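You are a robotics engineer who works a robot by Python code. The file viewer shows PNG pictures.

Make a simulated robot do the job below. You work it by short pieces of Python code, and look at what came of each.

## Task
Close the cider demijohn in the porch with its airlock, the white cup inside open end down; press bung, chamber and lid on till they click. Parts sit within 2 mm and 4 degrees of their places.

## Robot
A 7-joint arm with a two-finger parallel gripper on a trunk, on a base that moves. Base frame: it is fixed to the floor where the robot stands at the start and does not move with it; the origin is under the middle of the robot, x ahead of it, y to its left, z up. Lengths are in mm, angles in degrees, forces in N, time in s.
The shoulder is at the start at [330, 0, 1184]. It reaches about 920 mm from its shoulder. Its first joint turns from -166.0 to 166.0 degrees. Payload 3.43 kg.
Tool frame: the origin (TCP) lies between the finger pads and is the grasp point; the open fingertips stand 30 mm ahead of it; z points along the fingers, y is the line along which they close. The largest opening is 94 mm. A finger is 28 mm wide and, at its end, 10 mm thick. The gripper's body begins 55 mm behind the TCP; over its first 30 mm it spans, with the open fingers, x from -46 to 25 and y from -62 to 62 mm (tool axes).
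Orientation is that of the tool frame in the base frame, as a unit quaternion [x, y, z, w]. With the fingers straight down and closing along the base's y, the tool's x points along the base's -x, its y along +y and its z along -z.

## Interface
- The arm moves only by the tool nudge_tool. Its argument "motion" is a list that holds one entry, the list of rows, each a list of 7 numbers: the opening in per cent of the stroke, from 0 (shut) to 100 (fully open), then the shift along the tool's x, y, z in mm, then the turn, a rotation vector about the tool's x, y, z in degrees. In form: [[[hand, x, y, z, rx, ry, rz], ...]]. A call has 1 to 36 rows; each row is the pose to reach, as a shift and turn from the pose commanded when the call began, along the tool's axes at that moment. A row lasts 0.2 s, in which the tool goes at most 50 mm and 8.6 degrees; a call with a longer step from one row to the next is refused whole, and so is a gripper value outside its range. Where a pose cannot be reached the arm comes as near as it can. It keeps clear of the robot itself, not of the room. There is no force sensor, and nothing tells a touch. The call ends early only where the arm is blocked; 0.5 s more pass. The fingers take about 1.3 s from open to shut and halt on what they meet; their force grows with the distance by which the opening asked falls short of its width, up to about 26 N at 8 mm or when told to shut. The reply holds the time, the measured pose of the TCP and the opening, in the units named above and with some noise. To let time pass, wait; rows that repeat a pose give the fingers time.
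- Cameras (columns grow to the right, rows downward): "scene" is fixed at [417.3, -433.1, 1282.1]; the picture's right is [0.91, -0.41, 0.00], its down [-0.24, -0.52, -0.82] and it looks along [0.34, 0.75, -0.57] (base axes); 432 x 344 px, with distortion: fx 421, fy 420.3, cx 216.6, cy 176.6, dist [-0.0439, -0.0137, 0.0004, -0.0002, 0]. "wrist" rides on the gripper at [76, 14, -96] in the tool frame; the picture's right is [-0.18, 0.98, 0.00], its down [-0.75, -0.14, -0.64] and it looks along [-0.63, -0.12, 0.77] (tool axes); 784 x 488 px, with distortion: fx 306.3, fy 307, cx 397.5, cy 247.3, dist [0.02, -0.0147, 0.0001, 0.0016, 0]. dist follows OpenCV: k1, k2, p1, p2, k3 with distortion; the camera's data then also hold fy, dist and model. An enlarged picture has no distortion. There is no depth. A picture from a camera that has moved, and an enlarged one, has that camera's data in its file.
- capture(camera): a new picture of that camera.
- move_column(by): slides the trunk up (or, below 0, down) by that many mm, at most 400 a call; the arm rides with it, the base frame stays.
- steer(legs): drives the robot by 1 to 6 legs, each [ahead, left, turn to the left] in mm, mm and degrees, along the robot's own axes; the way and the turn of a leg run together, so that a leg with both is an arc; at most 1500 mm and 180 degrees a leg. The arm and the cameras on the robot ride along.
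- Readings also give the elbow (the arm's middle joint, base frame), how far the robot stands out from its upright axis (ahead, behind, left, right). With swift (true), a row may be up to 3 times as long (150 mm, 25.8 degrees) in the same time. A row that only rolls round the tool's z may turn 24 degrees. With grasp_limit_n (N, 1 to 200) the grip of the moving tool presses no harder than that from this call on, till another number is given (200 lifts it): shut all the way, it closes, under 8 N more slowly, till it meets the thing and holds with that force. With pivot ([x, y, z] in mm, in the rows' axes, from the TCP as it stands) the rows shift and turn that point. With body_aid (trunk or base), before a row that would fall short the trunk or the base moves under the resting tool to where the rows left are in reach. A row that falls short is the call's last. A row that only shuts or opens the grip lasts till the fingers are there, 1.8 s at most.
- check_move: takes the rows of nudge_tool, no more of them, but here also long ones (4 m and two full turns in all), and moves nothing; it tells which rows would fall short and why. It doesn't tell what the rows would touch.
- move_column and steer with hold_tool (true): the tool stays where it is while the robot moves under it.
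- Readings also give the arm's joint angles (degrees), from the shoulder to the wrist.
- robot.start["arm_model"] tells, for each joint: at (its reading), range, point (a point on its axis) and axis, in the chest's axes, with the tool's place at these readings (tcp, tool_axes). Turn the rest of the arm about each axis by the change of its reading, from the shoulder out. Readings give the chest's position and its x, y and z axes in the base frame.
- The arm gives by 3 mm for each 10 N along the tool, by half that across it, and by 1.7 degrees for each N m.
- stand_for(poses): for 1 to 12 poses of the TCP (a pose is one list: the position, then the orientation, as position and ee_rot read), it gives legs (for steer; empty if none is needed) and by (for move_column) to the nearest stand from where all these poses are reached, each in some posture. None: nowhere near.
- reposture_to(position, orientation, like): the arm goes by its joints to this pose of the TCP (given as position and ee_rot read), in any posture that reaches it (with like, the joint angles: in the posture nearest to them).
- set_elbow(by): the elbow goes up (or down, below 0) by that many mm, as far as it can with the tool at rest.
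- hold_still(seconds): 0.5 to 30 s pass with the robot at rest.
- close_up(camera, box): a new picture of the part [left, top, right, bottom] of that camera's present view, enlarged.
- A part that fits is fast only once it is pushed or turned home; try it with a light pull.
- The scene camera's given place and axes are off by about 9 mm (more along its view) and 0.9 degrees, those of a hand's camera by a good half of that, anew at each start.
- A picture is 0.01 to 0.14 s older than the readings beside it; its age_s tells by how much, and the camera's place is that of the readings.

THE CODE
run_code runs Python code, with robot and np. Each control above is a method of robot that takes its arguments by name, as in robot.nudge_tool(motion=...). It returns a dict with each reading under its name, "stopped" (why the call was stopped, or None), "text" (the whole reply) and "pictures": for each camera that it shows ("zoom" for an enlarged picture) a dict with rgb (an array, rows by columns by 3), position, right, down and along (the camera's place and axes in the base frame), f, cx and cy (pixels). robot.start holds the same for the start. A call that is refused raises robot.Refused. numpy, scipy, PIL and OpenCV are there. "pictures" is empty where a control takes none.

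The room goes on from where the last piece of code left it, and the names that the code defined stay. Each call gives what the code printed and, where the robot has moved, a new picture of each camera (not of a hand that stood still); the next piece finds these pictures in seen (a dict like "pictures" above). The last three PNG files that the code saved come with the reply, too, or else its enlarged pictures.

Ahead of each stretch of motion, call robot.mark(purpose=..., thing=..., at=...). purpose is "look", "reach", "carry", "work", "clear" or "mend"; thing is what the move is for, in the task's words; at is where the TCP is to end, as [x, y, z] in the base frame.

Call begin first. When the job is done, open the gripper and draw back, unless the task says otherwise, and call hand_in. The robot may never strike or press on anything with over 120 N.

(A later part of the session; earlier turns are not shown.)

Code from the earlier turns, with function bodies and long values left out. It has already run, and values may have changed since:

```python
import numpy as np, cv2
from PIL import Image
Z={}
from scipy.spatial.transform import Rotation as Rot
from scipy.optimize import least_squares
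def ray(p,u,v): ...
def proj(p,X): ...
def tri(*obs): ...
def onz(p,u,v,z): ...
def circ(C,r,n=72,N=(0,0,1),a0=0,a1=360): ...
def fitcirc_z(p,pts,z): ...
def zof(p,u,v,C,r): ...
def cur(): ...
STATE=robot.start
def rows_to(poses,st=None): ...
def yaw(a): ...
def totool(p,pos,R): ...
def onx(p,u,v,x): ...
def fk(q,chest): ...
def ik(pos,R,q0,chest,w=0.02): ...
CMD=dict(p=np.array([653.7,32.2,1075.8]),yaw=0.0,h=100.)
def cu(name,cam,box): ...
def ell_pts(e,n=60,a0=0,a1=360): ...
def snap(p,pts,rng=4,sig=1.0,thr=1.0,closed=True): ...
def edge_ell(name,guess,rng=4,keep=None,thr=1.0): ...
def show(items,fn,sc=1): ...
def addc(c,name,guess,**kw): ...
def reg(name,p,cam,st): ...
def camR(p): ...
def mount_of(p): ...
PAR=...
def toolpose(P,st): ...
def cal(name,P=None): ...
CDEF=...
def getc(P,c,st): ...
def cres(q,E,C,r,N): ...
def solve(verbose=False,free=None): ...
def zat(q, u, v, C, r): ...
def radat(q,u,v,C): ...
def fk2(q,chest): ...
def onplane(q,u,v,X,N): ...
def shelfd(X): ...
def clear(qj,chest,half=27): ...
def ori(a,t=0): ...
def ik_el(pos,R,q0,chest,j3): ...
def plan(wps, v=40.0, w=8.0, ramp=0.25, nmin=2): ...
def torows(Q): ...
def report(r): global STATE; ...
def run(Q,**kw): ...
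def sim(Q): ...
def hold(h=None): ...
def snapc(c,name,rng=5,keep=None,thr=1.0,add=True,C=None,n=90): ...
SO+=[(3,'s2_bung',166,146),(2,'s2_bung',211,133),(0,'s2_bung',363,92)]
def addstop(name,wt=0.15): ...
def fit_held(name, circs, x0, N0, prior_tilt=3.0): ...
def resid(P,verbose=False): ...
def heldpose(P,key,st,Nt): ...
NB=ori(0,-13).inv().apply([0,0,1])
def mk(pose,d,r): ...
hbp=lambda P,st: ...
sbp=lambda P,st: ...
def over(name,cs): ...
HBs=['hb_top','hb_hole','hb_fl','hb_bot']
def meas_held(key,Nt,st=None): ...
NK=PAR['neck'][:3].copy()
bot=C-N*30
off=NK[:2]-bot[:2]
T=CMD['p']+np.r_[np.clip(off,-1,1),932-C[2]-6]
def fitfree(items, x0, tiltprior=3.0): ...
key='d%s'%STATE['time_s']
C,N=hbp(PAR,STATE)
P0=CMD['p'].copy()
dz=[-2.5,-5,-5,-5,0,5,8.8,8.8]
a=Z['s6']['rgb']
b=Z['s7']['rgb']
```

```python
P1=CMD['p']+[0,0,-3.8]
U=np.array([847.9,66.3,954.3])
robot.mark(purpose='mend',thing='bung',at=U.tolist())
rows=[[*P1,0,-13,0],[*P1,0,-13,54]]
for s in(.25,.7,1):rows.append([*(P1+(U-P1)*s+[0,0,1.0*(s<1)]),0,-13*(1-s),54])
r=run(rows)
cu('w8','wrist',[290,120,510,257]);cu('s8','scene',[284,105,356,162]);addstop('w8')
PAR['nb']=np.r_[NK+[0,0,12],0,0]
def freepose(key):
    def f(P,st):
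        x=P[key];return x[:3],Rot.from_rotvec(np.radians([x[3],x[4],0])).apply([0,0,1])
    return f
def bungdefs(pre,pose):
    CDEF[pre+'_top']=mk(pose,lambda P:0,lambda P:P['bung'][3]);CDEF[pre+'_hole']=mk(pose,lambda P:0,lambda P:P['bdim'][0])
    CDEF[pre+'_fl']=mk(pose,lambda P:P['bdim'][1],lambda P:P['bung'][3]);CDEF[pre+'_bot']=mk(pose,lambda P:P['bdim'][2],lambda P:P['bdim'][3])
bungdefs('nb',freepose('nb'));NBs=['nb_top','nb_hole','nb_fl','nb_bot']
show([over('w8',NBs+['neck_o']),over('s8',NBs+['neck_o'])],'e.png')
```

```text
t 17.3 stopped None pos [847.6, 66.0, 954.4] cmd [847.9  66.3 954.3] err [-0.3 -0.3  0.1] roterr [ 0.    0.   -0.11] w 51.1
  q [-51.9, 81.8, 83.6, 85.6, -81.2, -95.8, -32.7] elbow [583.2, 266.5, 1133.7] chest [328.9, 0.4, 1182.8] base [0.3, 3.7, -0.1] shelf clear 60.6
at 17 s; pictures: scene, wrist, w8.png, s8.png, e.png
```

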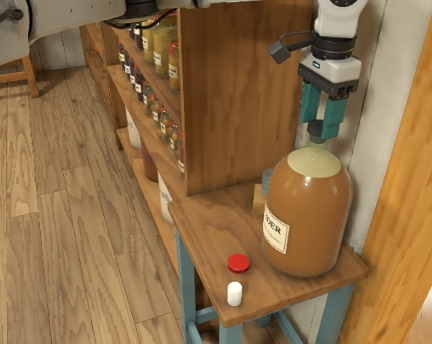

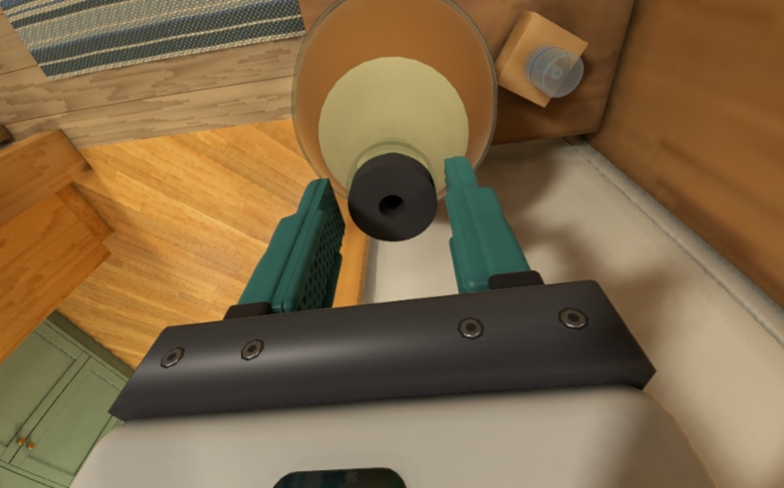

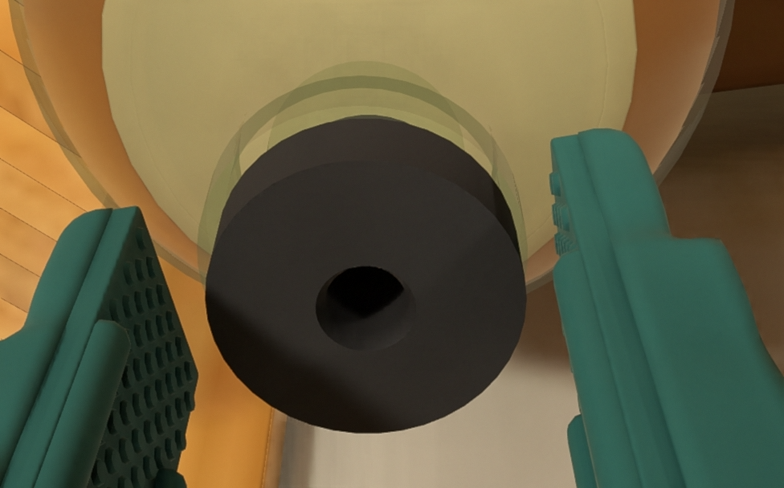

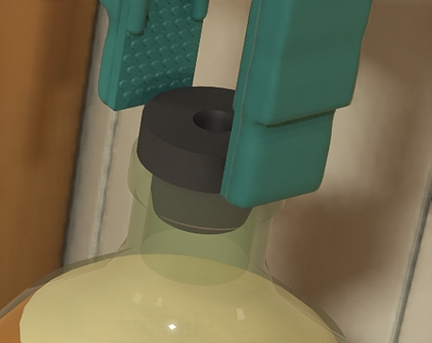

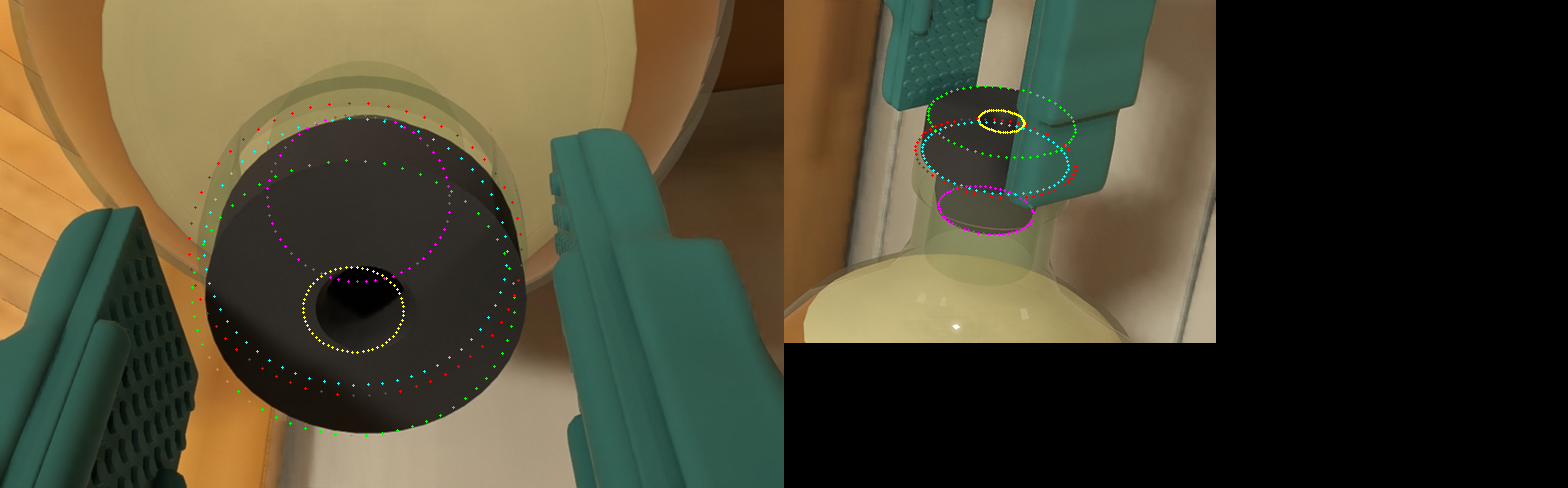

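```python
key='d%s'%STATE['time_s'];PAR[key]=np.array([0,-1.5,0,0,0,0.])
snapc('nb_top','w8',rng=7,keep=lambda u,v:v>260 or 260<u<470,thr=.5);snapc('nb_hole','w8',rng=6,thr=.5);snapc('nb_fl','w8',rng=7,keep=lambda u,v:v<200)
snapc('nb_top','s8',rng=4,keep=lambda u,v:u<222,thr=.5);snapc('nb_fl','s8',rng=4,keep=lambda u,v:u<215 and v>158,thr=.5);snapc('nb_bot','s8',rng=3,keep=lambda u,v:v>217,thr=.5)
solve(free=[key,'nb']);print(PAR[key])
snapc('neck_o','w8',rng=6,keep=lambda u,v:v<125 and 280<u<450,thr=.5)
SO+=[]
solve()
t,R=toolpose(PAR,STATE);print('tool',t,'d',PAR[key],'bung in tool',R.inv().apply(PAR['nb'][:3]-t))
show([over('w8',NBs[:3]+['neck_o']),over('s8',NBs+['neck_o'])],'e.png')
cu('w8_ch','wrist',[480,5,640,105])
```

```text
nb_top w8 70 shift [ 0.45 -0.03 -0.76] med 0.13
nb_hole w8 65 shift [0.04 0.08 0.02] med 0.13
nb_fl w8 25 shift [ 0.39 -0.04 -0.58] med 0.09
nb_top s8 41 shift [-0.82  0.12  0.36] med 0.08
nb_fl s8 20 shift [-0.46  0.47  0.06] med 0.03
nb_bot s8 36 shift [-0.43  0.62 -0.02] med 0.09
cost 37.3
nb [849.69  66.31 931.46   0.08   0.08] +- [0.38 0.45 0.33 0.23 0.18]
[-0.22 -0.13  0.1   0.01 -0.01 -0.  ]
neck_o w8 13 shift [ 0.34  0.66 -0.2 ] med 0.11
code13:76: RuntimeWarning: invalid value encountered in sqrt
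  PAR.update(un(s.x.copy()));sd=np.sqrt(np.diag(np.linalg.pinv(s.jac.T@s.jac)))
cost 36.4
wc [-2.16  2.78 -2.71  0.44 -0.3  -0.44] +- [0.36 0.34 0.44 0.08 0.09 0.12]
sc [ 2.63 -4.24  2.82 -1.36  0.12 -0.23] +- [1.66 1.49 1.09 0.07 0.07 0.13]
fing [13.76  1.1 ] +- [0.19 0.2 ]
screw [ 24.43 -64.65  21.7   39.45   0.07] +- [0.35 0.43 0.18 0.22 0.24]
bung [734.13 264.51 650.19  20.95] +- [0.48 0.55 0.76 0.05]
lid [713.78  84.28 631.06  22.77] +- [0.53 0.49 0.96 0.13]
cup [666.83   8.56 660.14  12.6 ] +- [0.58 0.5  0.91 0.11]
neck [849.95  65.31 919.82  22.99  15.99] +- [0.46 0.36 0.5  0.06 0.05]
A [818.18 214.49 659.47] +- [0.72 0.62 0.99]
A0 [818.66 215.17 619.33] +- [0.81 0.74 1.46]
C [854.96 272.54 660.26] +- [0.84 0.8  1.  ]
hb [-3.57  0.03 21.54 -0.08 -0.02] +- [0.3  0.16 0.45 0.15 0.12]
bdim [ 6.55 11.99 29.97 13.78] +- [0.03 0.06 0.12 0.08]
nl [-828535.84] +- [nan]
nb [849.72  66.09 931.69   0.11   0.06] +- [0.47 0.38 0.5  0.23 0.2 ]
tool [847.18  65.72 954.79] d [-0.18 -0.34  0.34  0.01 -0.01 -0.  ] bung in tool [-2.54  0.36 23.1 ]
at 17 s; pictures: e.png, w8_ch.png
```

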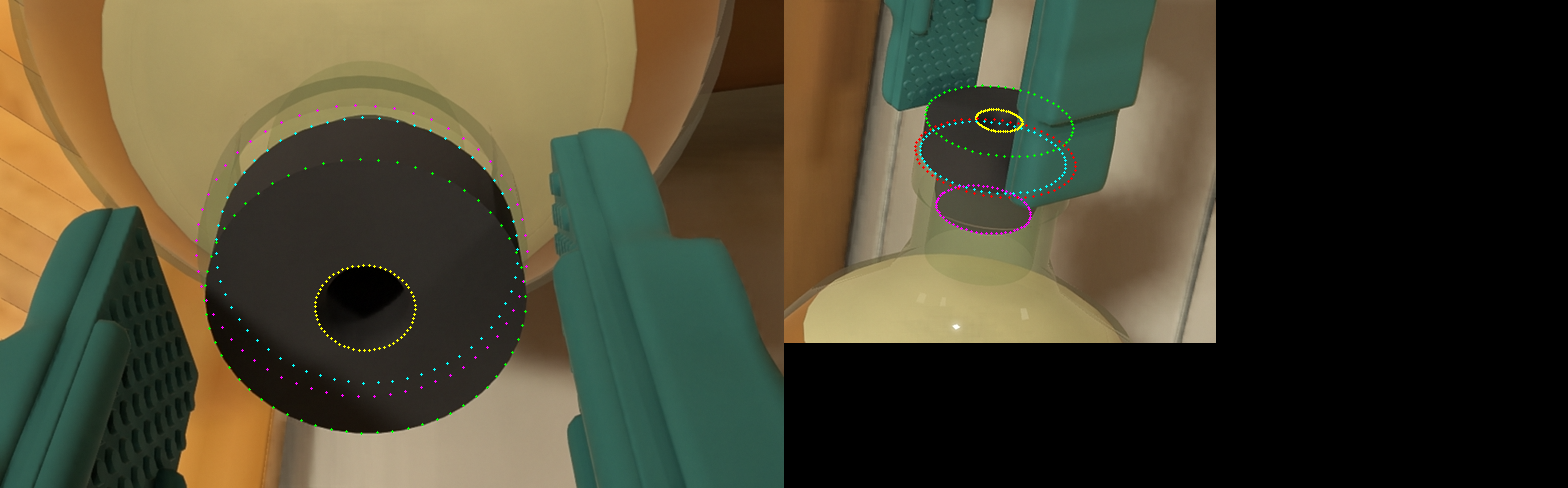

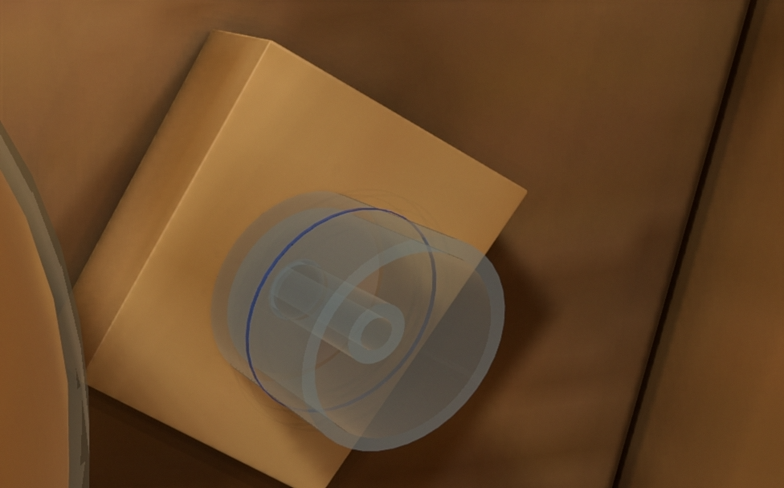

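```python
del PAR['nl'];del CDEF['neck_low']
U=CMD['p']+[2.7,-0.4,-0.6]
robot.mark(purpose='work',thing='bung',at=(U+[0,0,-13.5]).tolist())
rows=[[*U,0,0,50],[*U,0,0,0]]+[[*(U+[0,0,d]),0,0,0] for d in(-3,-7,-11,-13.5,-13.5,-13.5)]
r=run(rows)
cu('w9','wrist',[290,120,510,257]);cu('s9','scene',[284,105,356,162]);addstop('w9')
def side(names,fn='e2.png',box=(70,270,90,340),sc=3):
    a=np.hstack([Z[n]['rgb'][box[0]:box[1],box[2]:box[3]] for n in names]);Image.fromarray(a).resize((a.shape[1]*sc,a.shape[0]*sc),Image.BICUBIC).save(fn)
side(['s8','s9'])
```

```text
t 19.4 stopped None pos [850.8, 66.8, 952.9] cmd [850.6  65.9 940.2] err [ 0.2  0.9 12.7] roterr [-0.11  0.   -0.11] w 38.0
  q [-51.3, 81.4, 83.4, 84.5, -80.7, -95.6, -32.1] elbow [587.9, 265.1, 1128.3] chest [329.4, -0.0, 1182.0] base [0.3, 3.7, -0.1] shelf clear 61.3
at 19 s; pictures: scene, wrist, w9.png, s9.png, e2.png
```

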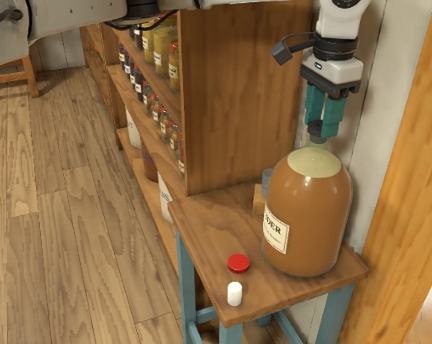

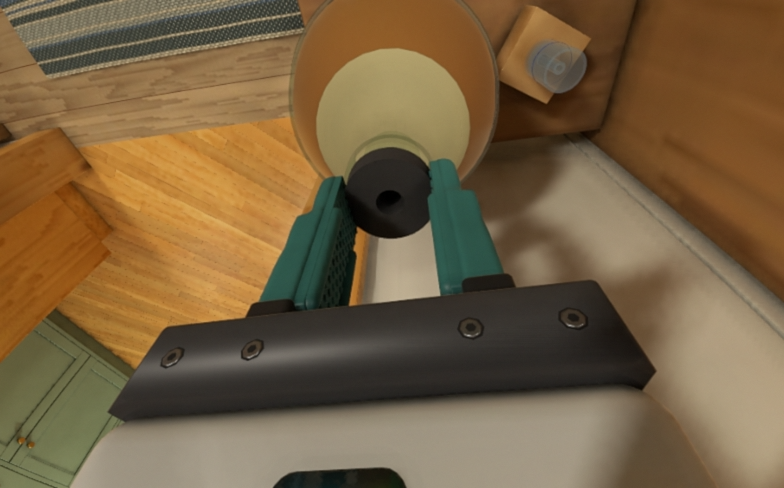

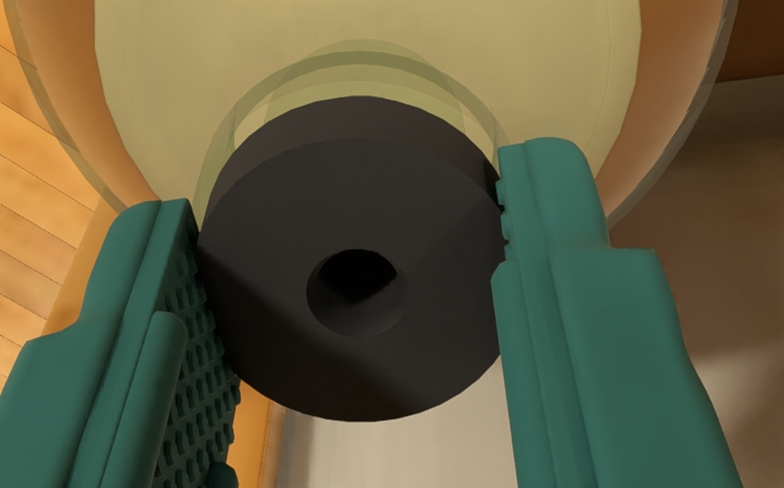

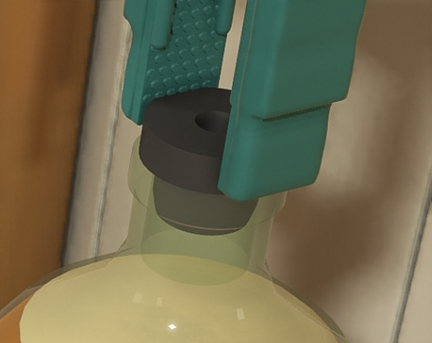

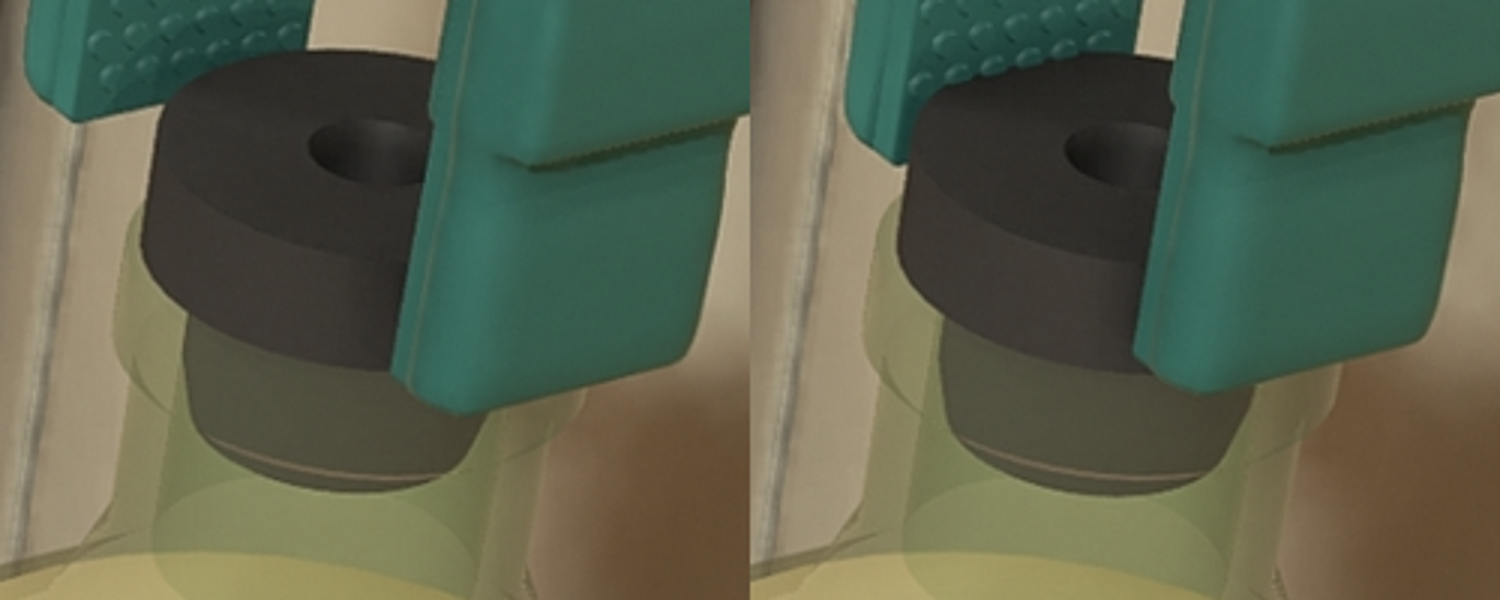

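```python
P0=CMD['p'].copy()
robot.mark(purpose='work',thing='bung',at=[P0[0],P0[1],954.7])
r=run([[P0[0],P0[1],z,0,0,0] for z in(945,951,954,954.7)])
cu('w10','wrist',[290,120,510,257]);cu('s10','scene',[284,105,356,162]);addstop('w10')
side(['s9','s10'])
def shift(a,b,box):
    x0,y0,x1,y1=box;A=cv2.cvtColor(Z[a]['rgb'],cv2.COLOR_RGB2GRAY).astype(np.float32);B=cv2.cvtColor(Z[b]['rgb'],cv2.COLOR_RGB2GRAY).astype(np.float32)
    m=cv2.matchTemplate(B[max(y0-20,0):y1+20,max(x0-20,0):x1+20],A[y0:y1,x0:x1],cv2.TM_CCOEFF_NORMED);j,i=np.unravel_index(m.argmax(),m.shape)
    sp=lambda a,b,c:.5*(a-c)/(a-2*b+c)
    try:return np.array([i+sp(*m[j,i-1:i+2])-min(20,x0),j+sp(*m[j-1:j+2,i])-min(20,y0)]),round(float(m.max()),3)
    except Exception:return None
print('bung shift px',shift('s9','s10',(135,140,205,215)),'finger',shift('s9','s10',(235,100,335,205)))
```

```text
t 20.5 stopped None pos [852.2, 65.8, 954.9] cmd [850.6  65.9 954.7] err [ 1.6 -0.1  0.2] roterr [ 0.    0.11 -0.11] w 38.0
  q [-51.2, 81.5, 83.1, 84.4, -80.8, -96.1, -32.1] elbow [590.0, 262.1, 1131.8] chest [330.3, 0.1, 1181.9] base [0.3, 3.7, -0.1] shelf clear 60.7
bung shift px (array([ 1.74, -6.68]), 0.993) finger (array([ 2.29, -6.6 ]), 0.99)
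at 21 s; pictures: scene, wrist, w10.png, s10.png, e2.png
```

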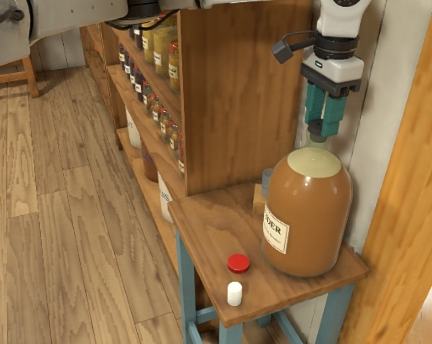

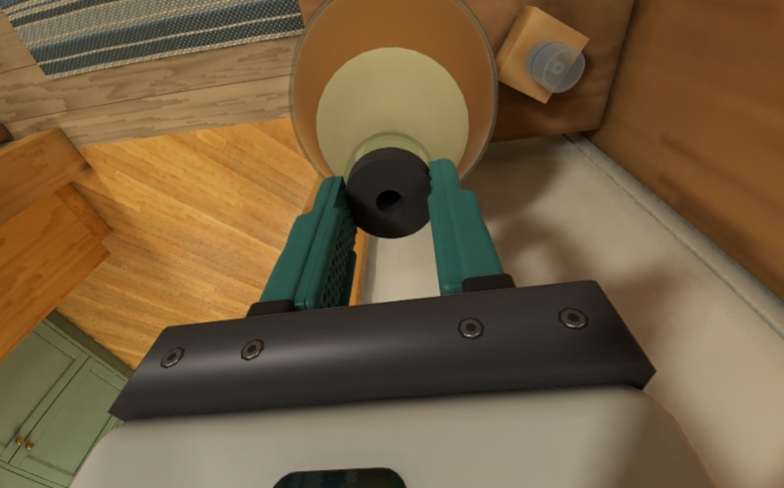

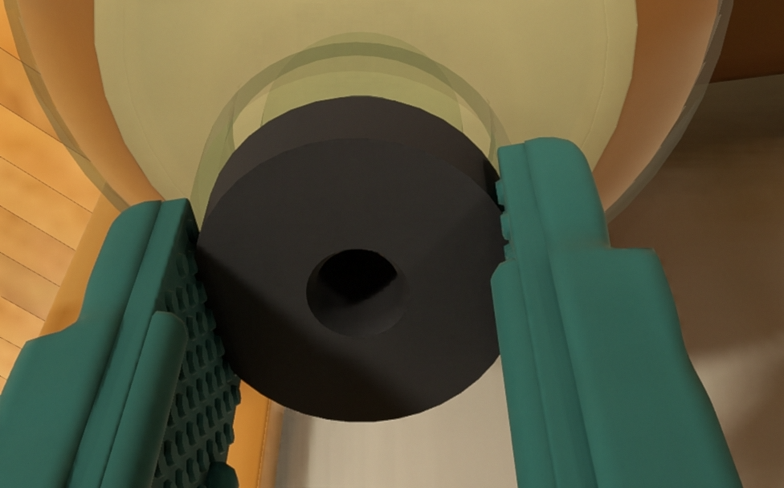

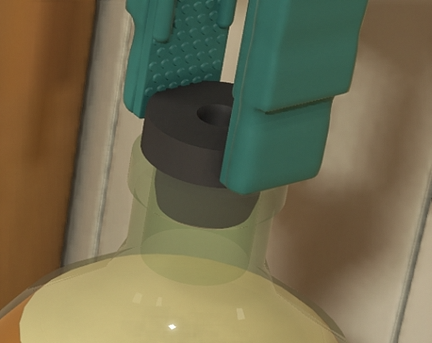

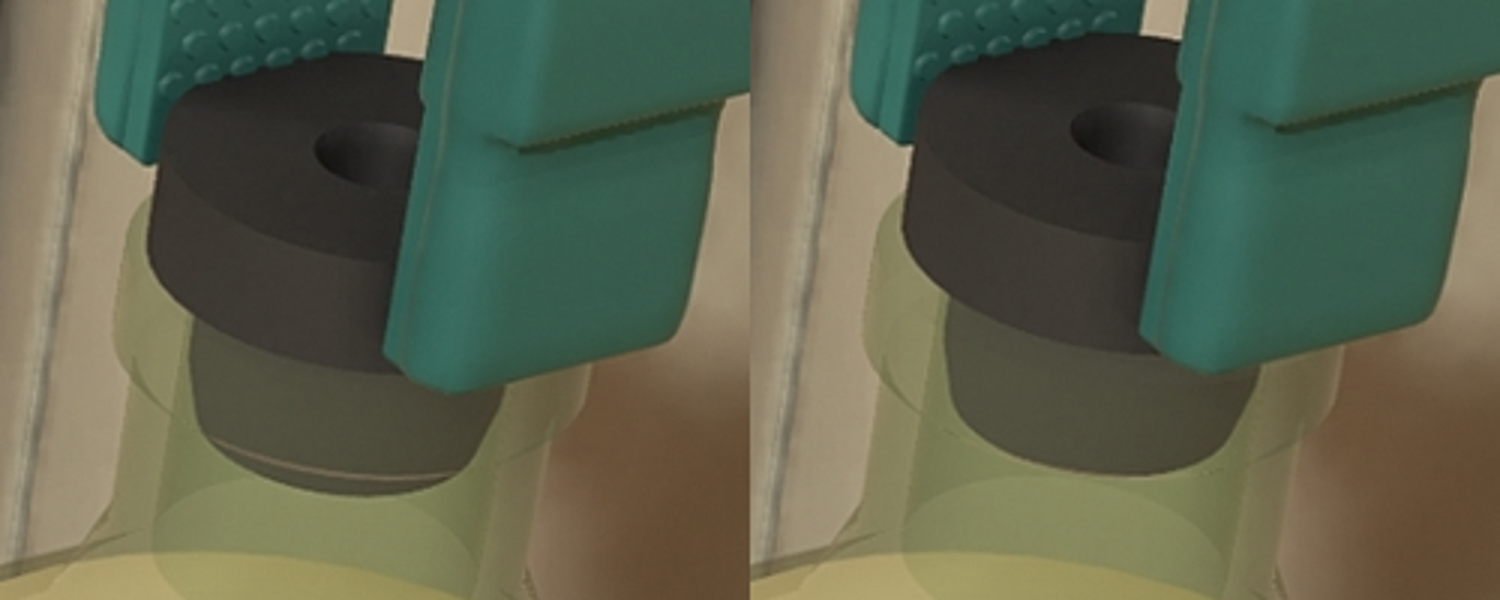

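```python
xy=[850.1,65.7]
robot.mark(purpose='work',thing='bung',at=[*xy,937.6])
r=run([[*xy,z,0,0,0] for z in(952,948,944,940,937.6,937.6,937.6,937.6)])
cu('w11','wrist',[290,120,510,257]);cu('s11','scene',[284,105,356,162])
zs=r['position'][2]
z0=min(zs,953)-1.3
r=run([[*xy,z,0,0,0] for z in z0-np.array([10,6.5,4,2.2,1,0.3,0])])
cu('w12','wrist',[290,120,510,257]);cu('s12','scene',[284,105,356,162])
side(['s9','s11','s12'],sc=2)
print('bung',shift('s9','s11',(135,140,205,215)),shift('s9','s12',(135,140,205,215)),'finger',shift('s9','s11',(235,100,335,205)),shift('s9','s12',(235,100,335,205)))
```

```text
t 22.2 stopped None pos [851.8, 65.9, 950.1] cmd [850.1  65.7 937.6] err [ 1.7  0.2 12.5] roterr [ 0.   -0.57 -0.11] w 38.2
  q [-51.5, 81.4, 83.9, 84.7, -80.6, -94.9, -32.2] elbow [586.4, 265.1, 1130.9] chest [329.5, 0.5, 1183.8] base [0.3, 3.7, -0.1] shelf clear 60.7
t 23.8 stopped None pos [850.8, 66.1, 951.2] cmd [850.1  65.7 948.8] err [0.7 0.4 2.4] roterr [ 0.   -0.34  0.11] w 37.9
  q [-51.6, 81.4, 83.7, 84.9, -80.6, -95.2, -32.5] elbow [586.4, 265.1, 1130.9] chest [329.7, -0.4, 1182.9] base [0.3, 3.7, -0.1] shelf clear 61.3
bung (array([ 1.07, -1.24]), 0.995) (array([-0.14, -0.11]), 0.997) finger (array([-0.64,  5.34]), 0.979) (array([-1.75,  6.19]), 0.982)
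at 24 s; pictures: scene, wrist, w12.png, s12.png, e2.png
```

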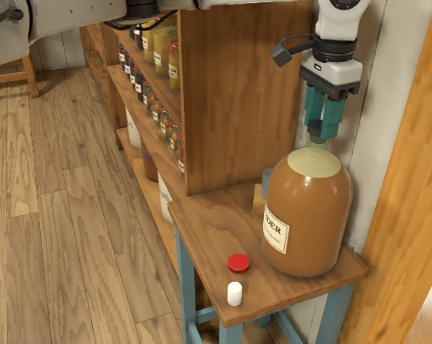

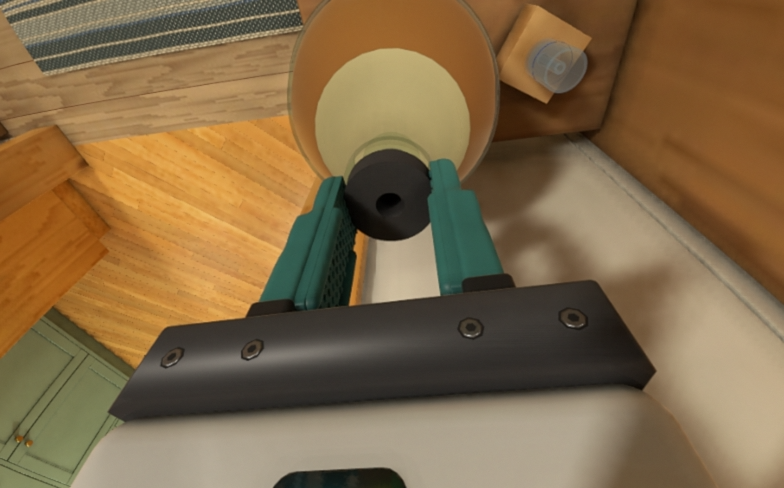

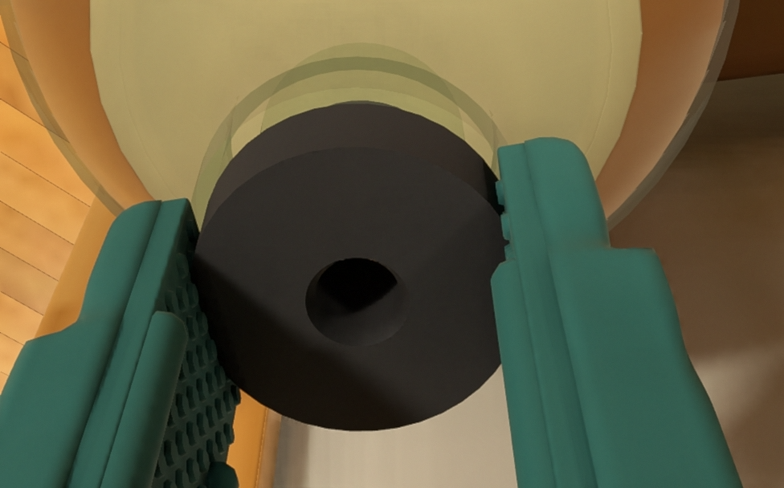

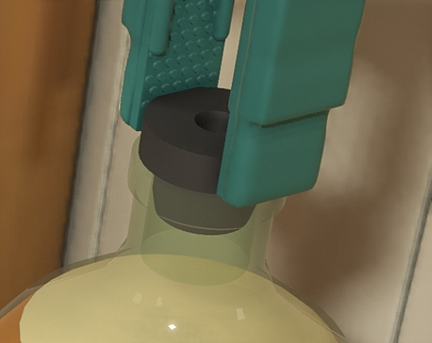

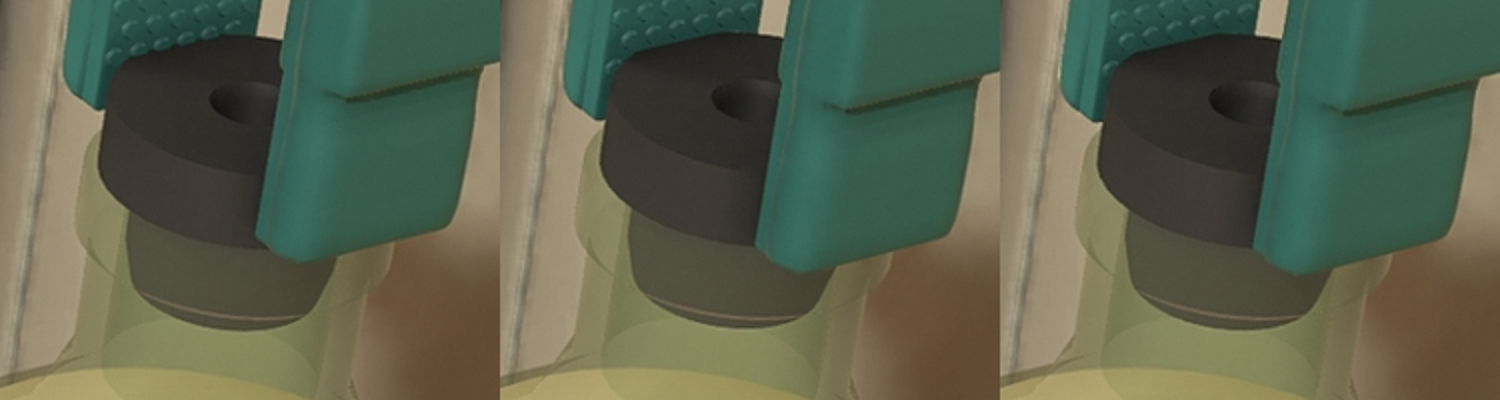

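```python
robot.mark(purpose='work',thing='bung',at=[*xy,954.8])
r=run([[*xy,z,0,0,0] for z in(950.3,950.5,950.7,951.2,952.2,953.5,954.8)],grasp_limit_n=1.5)
cu('w13','wrist',[290,120,510,257]);cu('s13','scene',[284,105,356,162])
side(['s12','s13'])
print('bung',shift('s12','s13',(135,140,205,215)),'finger',shift('s12','s13',(235,100,335,205)))
```

```text
t 25.7 stopped None pos [850.2, 64.6, 954.8] cmd [850.1  65.7 954.8] err [ 0.1 -1.1  0. ] roterr [ 0.11 -0.11  0.11] w 38.7
  q [-51.3, 81.6, 83.4, 84.7, -80.8, -95.7, -32.5] elbow [590.3, 264.0, 1133.4] chest [329.8, -0.4, 1182.9] base [0.3, 3.7, -0.1] shelf clear 61.5
bung (array([ 2.05, -9.67]), 0.987) finger (array([ 3.96, -9.5 ]), 0.987)
at 26 s; pictures: scene, wrist, w13.png, s13.png, e2.png
```

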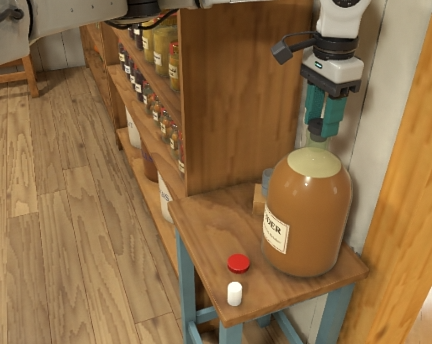

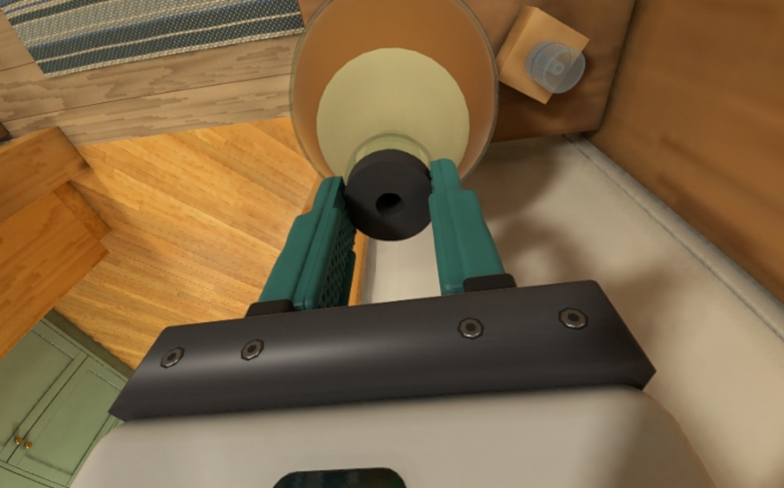

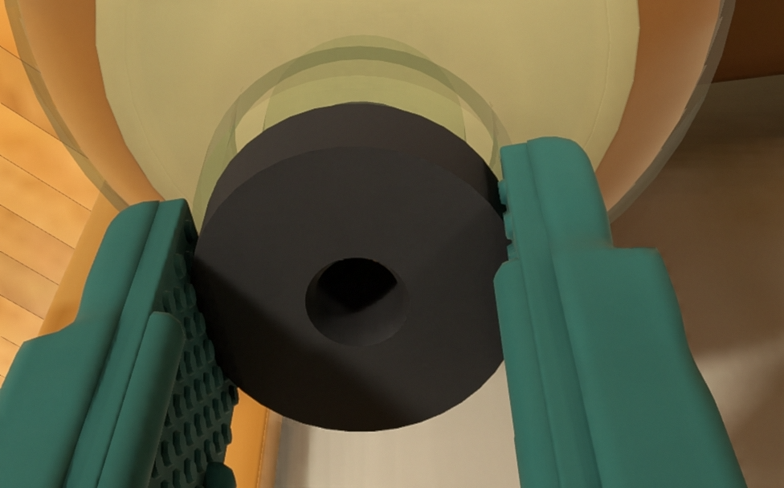

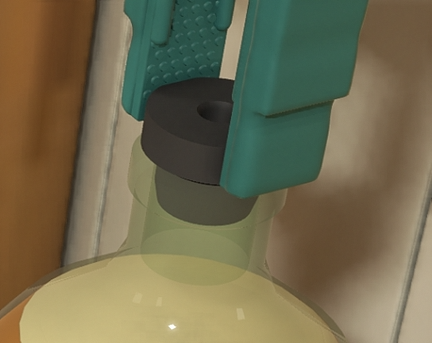

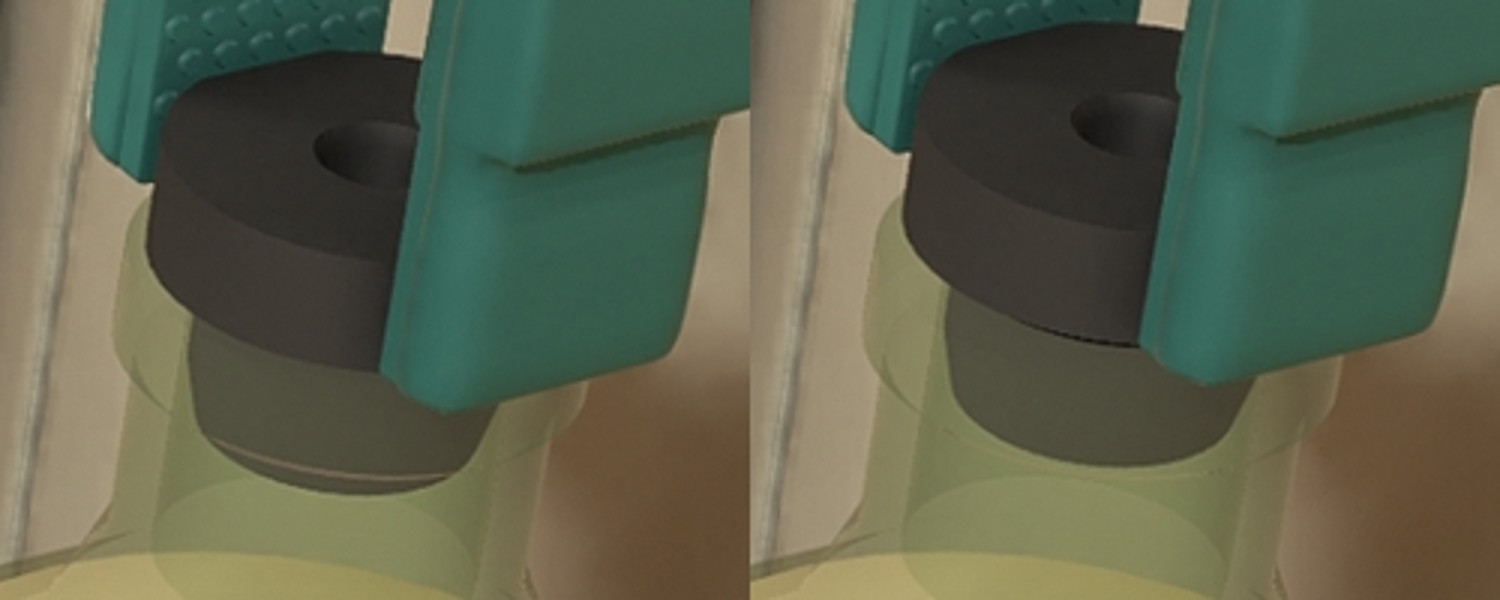

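```python
xy=[849.8,65.6]
robot.mark(purpose='mend',thing='bung',at=[*xy,943.8])
rows=[[*xy,951.3,0,0,0],[*xy,951.3,0,0,51],[*xy,958,0,0,51],[*xy,965,0,0,51],[*xy,966,0,0,51],[*xy,966,0,0,17]]
rows+=[[*xy,z,0,0,17] for z in(962,958,953,948,944,943.8,943.8,943.8,943.8)]
r=run(rows,grasp_limit_n=200)
cu('w14','wrist',[290,120,510,257]);cu('s14','scene',[284,105,356,162])
side(['s12','s14'])
print('bung',shift('s12','s14',(135,150,205,225)))
```

```text
t 30.0 stopped None pos [851.1, 64.9, 961.6] cmd [849.8  65.6 943.8] err [ 1.3 -0.7 17.8] roterr [ 0.   -0.23  0.11] w 15.7
  q [-51.3, 82.2, 83.2, 84.6, -81.5, -95.8, -32.5] elbow [586.4, 263.7, 1139.2] chest [328.5, -1.2, 1183.7] base [0.3, 3.7, -0.1] shelf clear 62.2
bung (array([1.66, 0.39]), 0.99)
at 30 s; pictures: scene, wrist, w14.png, s14.png, e2.png
```

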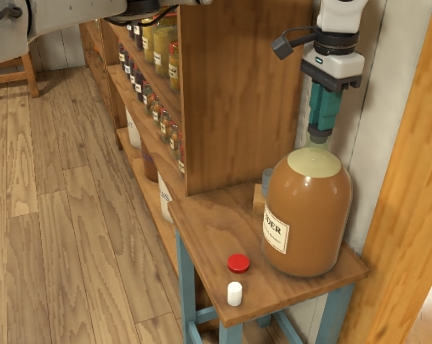

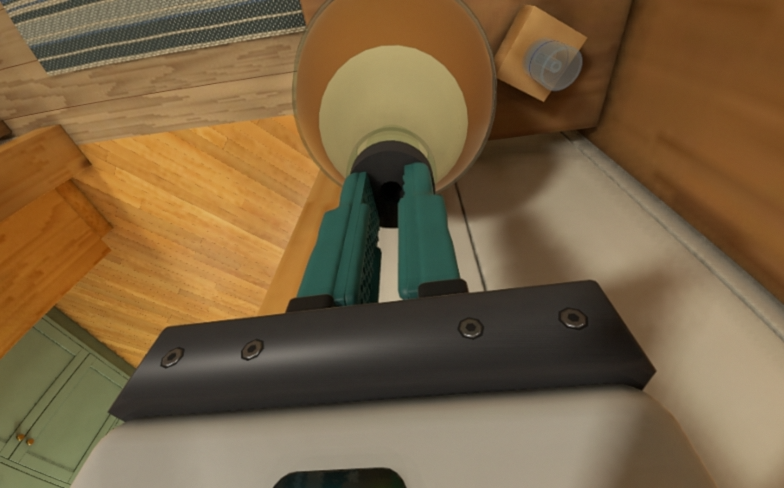

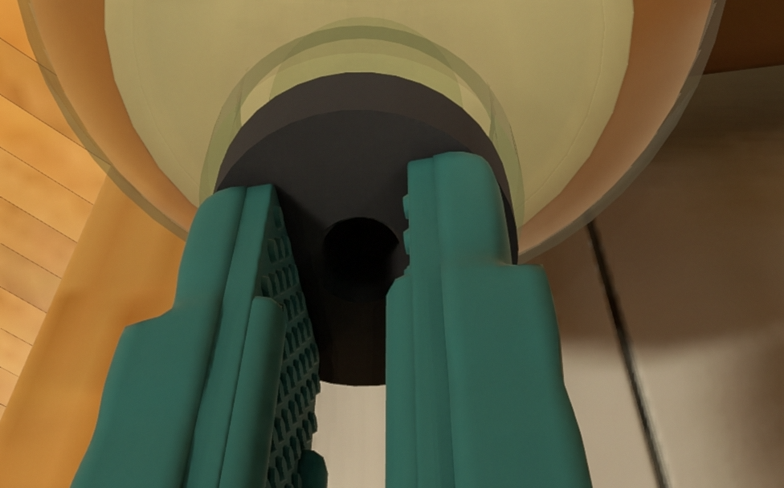

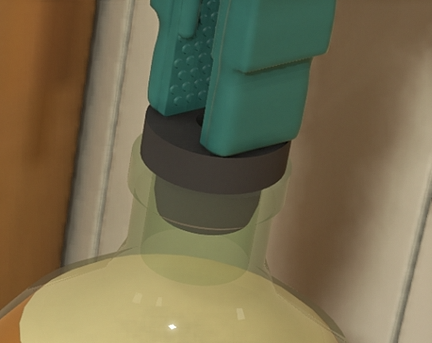

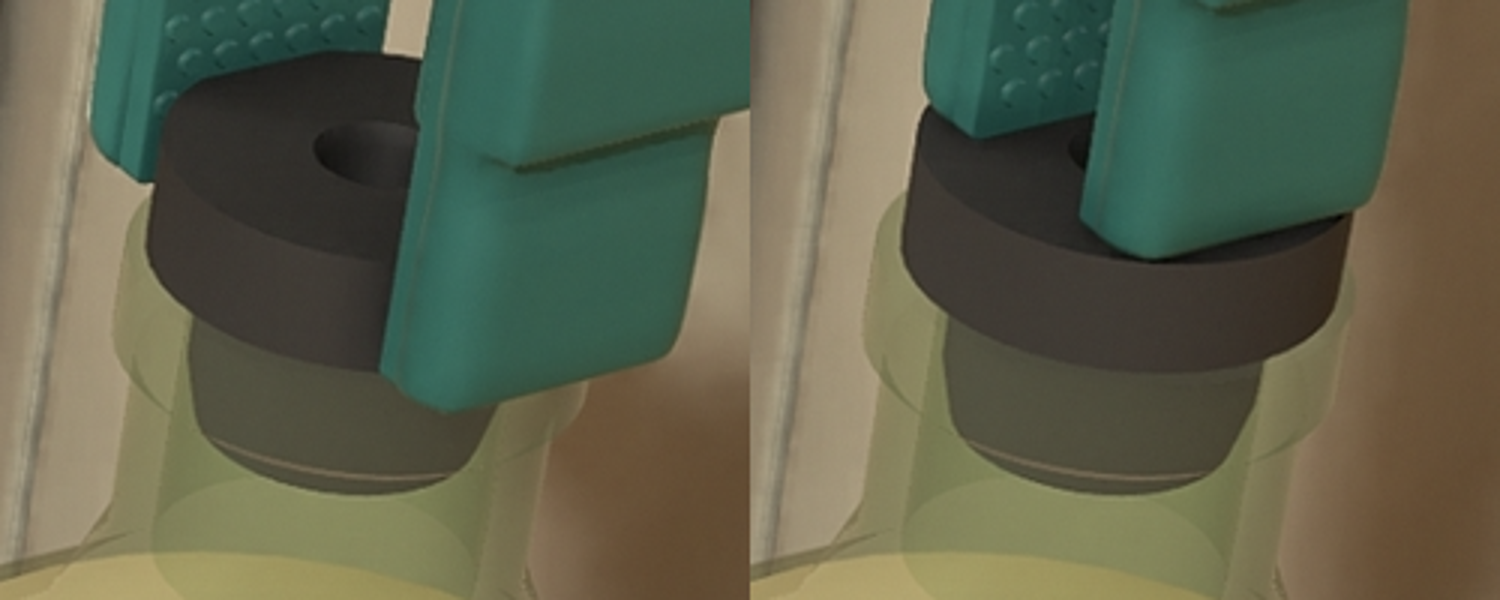

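```python
xy=[849.8,65.7]
robot.mark(purpose='work',thing='bung',at=[*xy,955.2])
rows=[[*xy,z,0,0,17] for z in(950,958,964)]+[[*xy,965,0,0,17],[*xy,965,0,0,51],[*xy,961,0,0,51],[*xy,956,0,0,51],[*xy,954,0,0,51],[*xy,954,0,0,0]]
r=run(rows,grasp_limit_n=1.5)
cu('w15','wrist',[290,120,510,257]);cu('s15','scene',[284,105,356,162])
r=run([[*xy,z,0,0,0] for z in(954.4,954.8,955.2)])
cu('w16','wrist',[290,120,510,257]);cu('s16','scene',[284,105,356,162])
side(['s15','s16'])
print('bung',shift('s14','s15',(135,150,205,225)),shift('s15','s16',(135,140,205,215)),'finger',shift('s15','s16',(235,100,335,205)))
```

```text
t 34.8 stopped None pos [850.6, 66.8, 954.7] cmd [849.8  65.7 954. ] err [0.8 1.1 0.7] roterr [0.11 0.11 0.11] w 38.5
  q [-51.4, 81.4, 83.2, 84.6, -80.7, -96.0, -32.4] elbow [590.4, 265.9, 1130.3] chest [330.8, -0.2, 1182.7] base [0.3, 3.7, -0.1] shelf clear 60.6
t 35.7 stopped None pos [850.3, 64.6, 955.6] cmd [849.8  65.7 955.2] err [ 0.5 -1.1  0.4] roterr [0.11 0.11 0.11] w 38.7
  q [-51.4, 81.4, 83.2, 84.9, -80.8, -96.1, -32.6] elbow [587.2, 263.3, 1130.8] chest [330.9, -0.2, 1182.7] base [0.3, 3.7, -0.1] shelf clear 60.8
bung (array([ 0.09, -0.24]), 0.997) (array([-1.69, -2.13]), 0.993) finger (array([-1.18, -2.05]), 0.991)
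at 36 s; pictures: scene, wrist, w16.png, s16.png, e2.png
```

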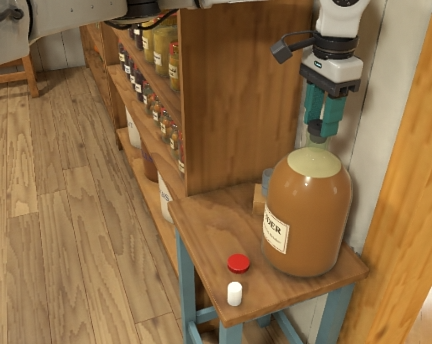

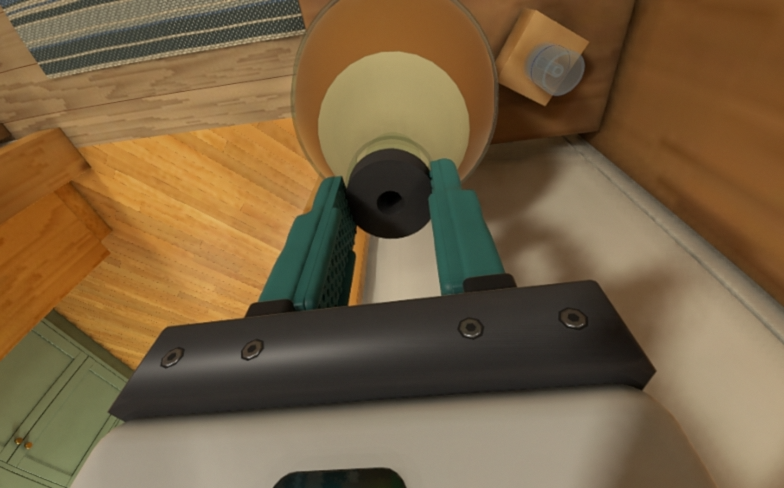

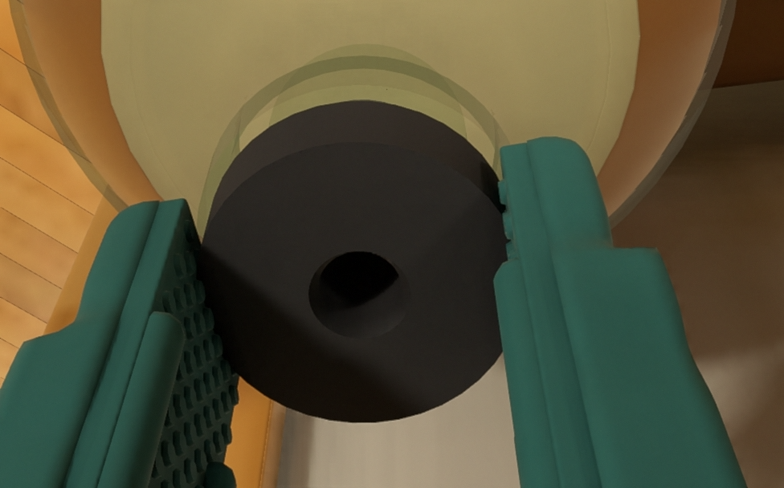

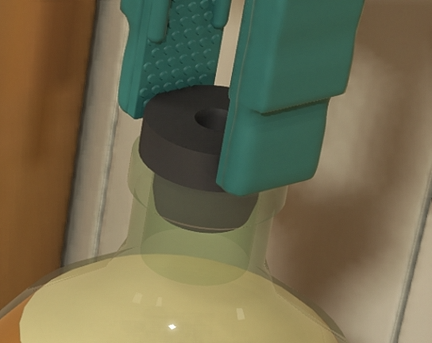

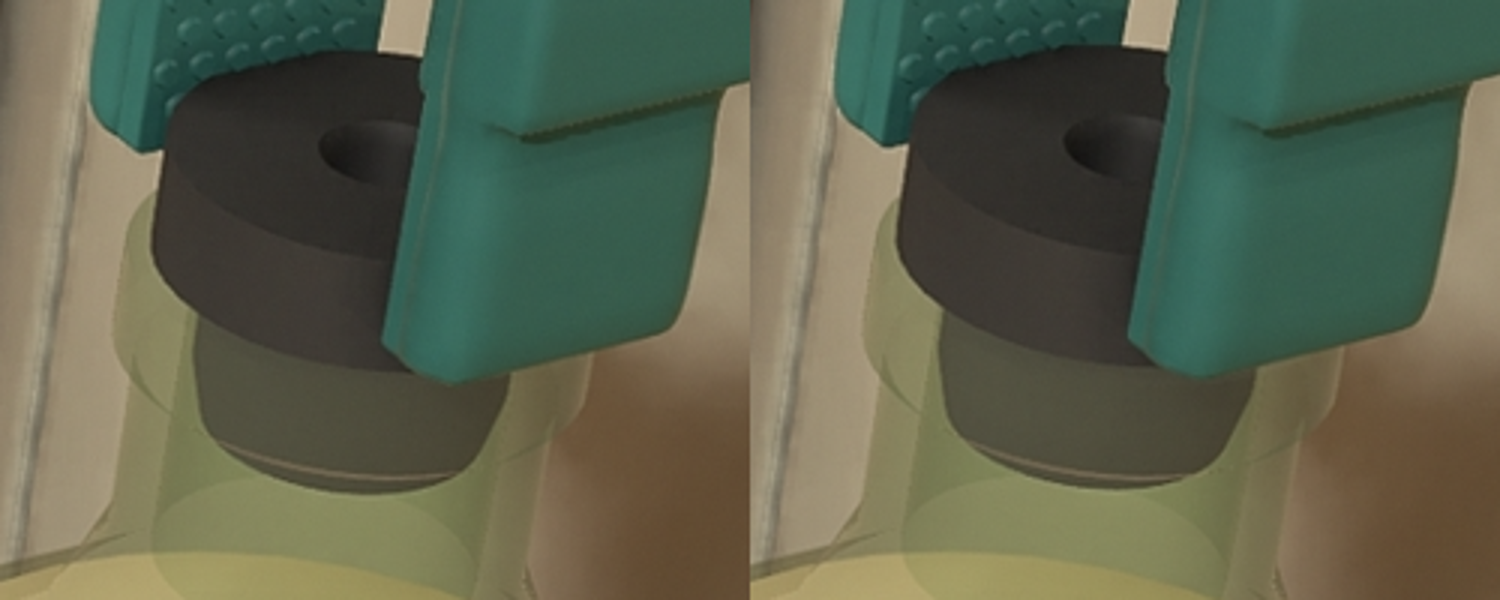

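```python
for a,b in(('w15','w16'),('w12','w13'),('w9','w10'),('w5','w6'),('w6','w7')):
    print(a,b,'bung in hand',shift(a,b,(300,240,420,345)),shift(a,b,(280,385,440,440)),'neck ring',shift(a,b,(270,35,450,90)))
for n in('s6','s7','s8','s9','s10','s11','s12','s13','s14','s15','s16'):
    print(n,'plug',shift('s9',n,(145,185,215,245)),'flange',shift('s9',n,(135,110,190,180)),'glass',shift('s9',n,(20,245,300,340)))
side(['w15','w16'],box=(0,488,150,600),sc=2)
```

```text
w15 w16 bung in hand (array([-0.14,  0.01]), 0.997) (array([0.02, 0.02]), 0.999) neck ring (array([3.54, 3.96]), 0.992)
w12 w13 bung in hand (array([-0.1 , -0.06]), 0.996) (array([-0.43,  0.56]), 0.994) neck ring (array([  2.33, -10.12]), 0.977)
w9 w10 bung in hand (array([-0.02,  0.04]), 0.998) (array([-0.09,  0.02]), 0.999) neck ring (array([-2.43, -8.55]), 0.977)
w5 w6 bung in hand (array([0.27, 0.29]), 0.995) (array([-0.75, -0.36]), 0.996) neck ring (array([-5.65,  3.8 ]), 0.273)
w6 w7 bung in hand (array([-0.3 ,  0.78]), 0.995) (array([-0.22, -0.2 ]), 0.999) neck ring None
s6 plug (array([-1.08, -1.06]), 0.971) flange (array([-1.17, -0.11]), 0.885) glass (array([-0.01, -0.02]), 0.999)
s7 plug (array([  0.42, -13.98]), 0.939) flange (array([  1.3 , -14.06]), 0.864) glass (array([ 0.03, -0.  ]), 0.999)
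s8 plug (array([-1.97, -0.9 ]), 0.99) flange (array([-1.99, -0.63]), 0.863) glass (array([ 0.01, -0.01]), 0.999)
s9 plug (array([0., 0.]), 1.0) flange (array([-0.02,  0.01]), 1.0) glass (array([ 0.04, -0.  ]), 1.0)
s10 plug (array([ 1.4 , -7.01]), 0.982) flange (array([ 1.85, -6.63]), 0.99) glass (array([ 0.04, -0.  ]), 0.999)
s11 plug (array([ 1.03, -0.99]), 0.983) flange (array([ 0.99, -0.74]), 0.928) glass (array([ 0.02, -0.01]), 0.999)
s12 plug (array([-0.01, -0.15]), 0.995) flange (array([-0.27,  0.3 ]), 0.923) glass (array([ 0.01, -0.01]), 0.999)
s13 plug (array([ 1.63, -9.52]), 0.97) flange (array([ 2.03, -9.18]), 0.92) glass (array([ 0.04, -0.  ]), 0.999)
s14 plug (array([ 1.6 , -0.03]), 0.989) flange (array([1.54, 0.37]), 0.839) glass (array([0.04, 0.01]), 0.999)
s15 plug (array([ 1.82, -0.26]), 0.984) flange (array([ 1.3 , -1.48]), 0.948) glass (array([ 0.02, -0.  ]), 0.999)
s16 plug (array([ 0.11, -2.22]), 0.974) flange (array([-0.29, -2.93]), 0.944) glass (array([ 0.03, -0.  ]), 0.999)
at 36 s; pictures: e2.png
```

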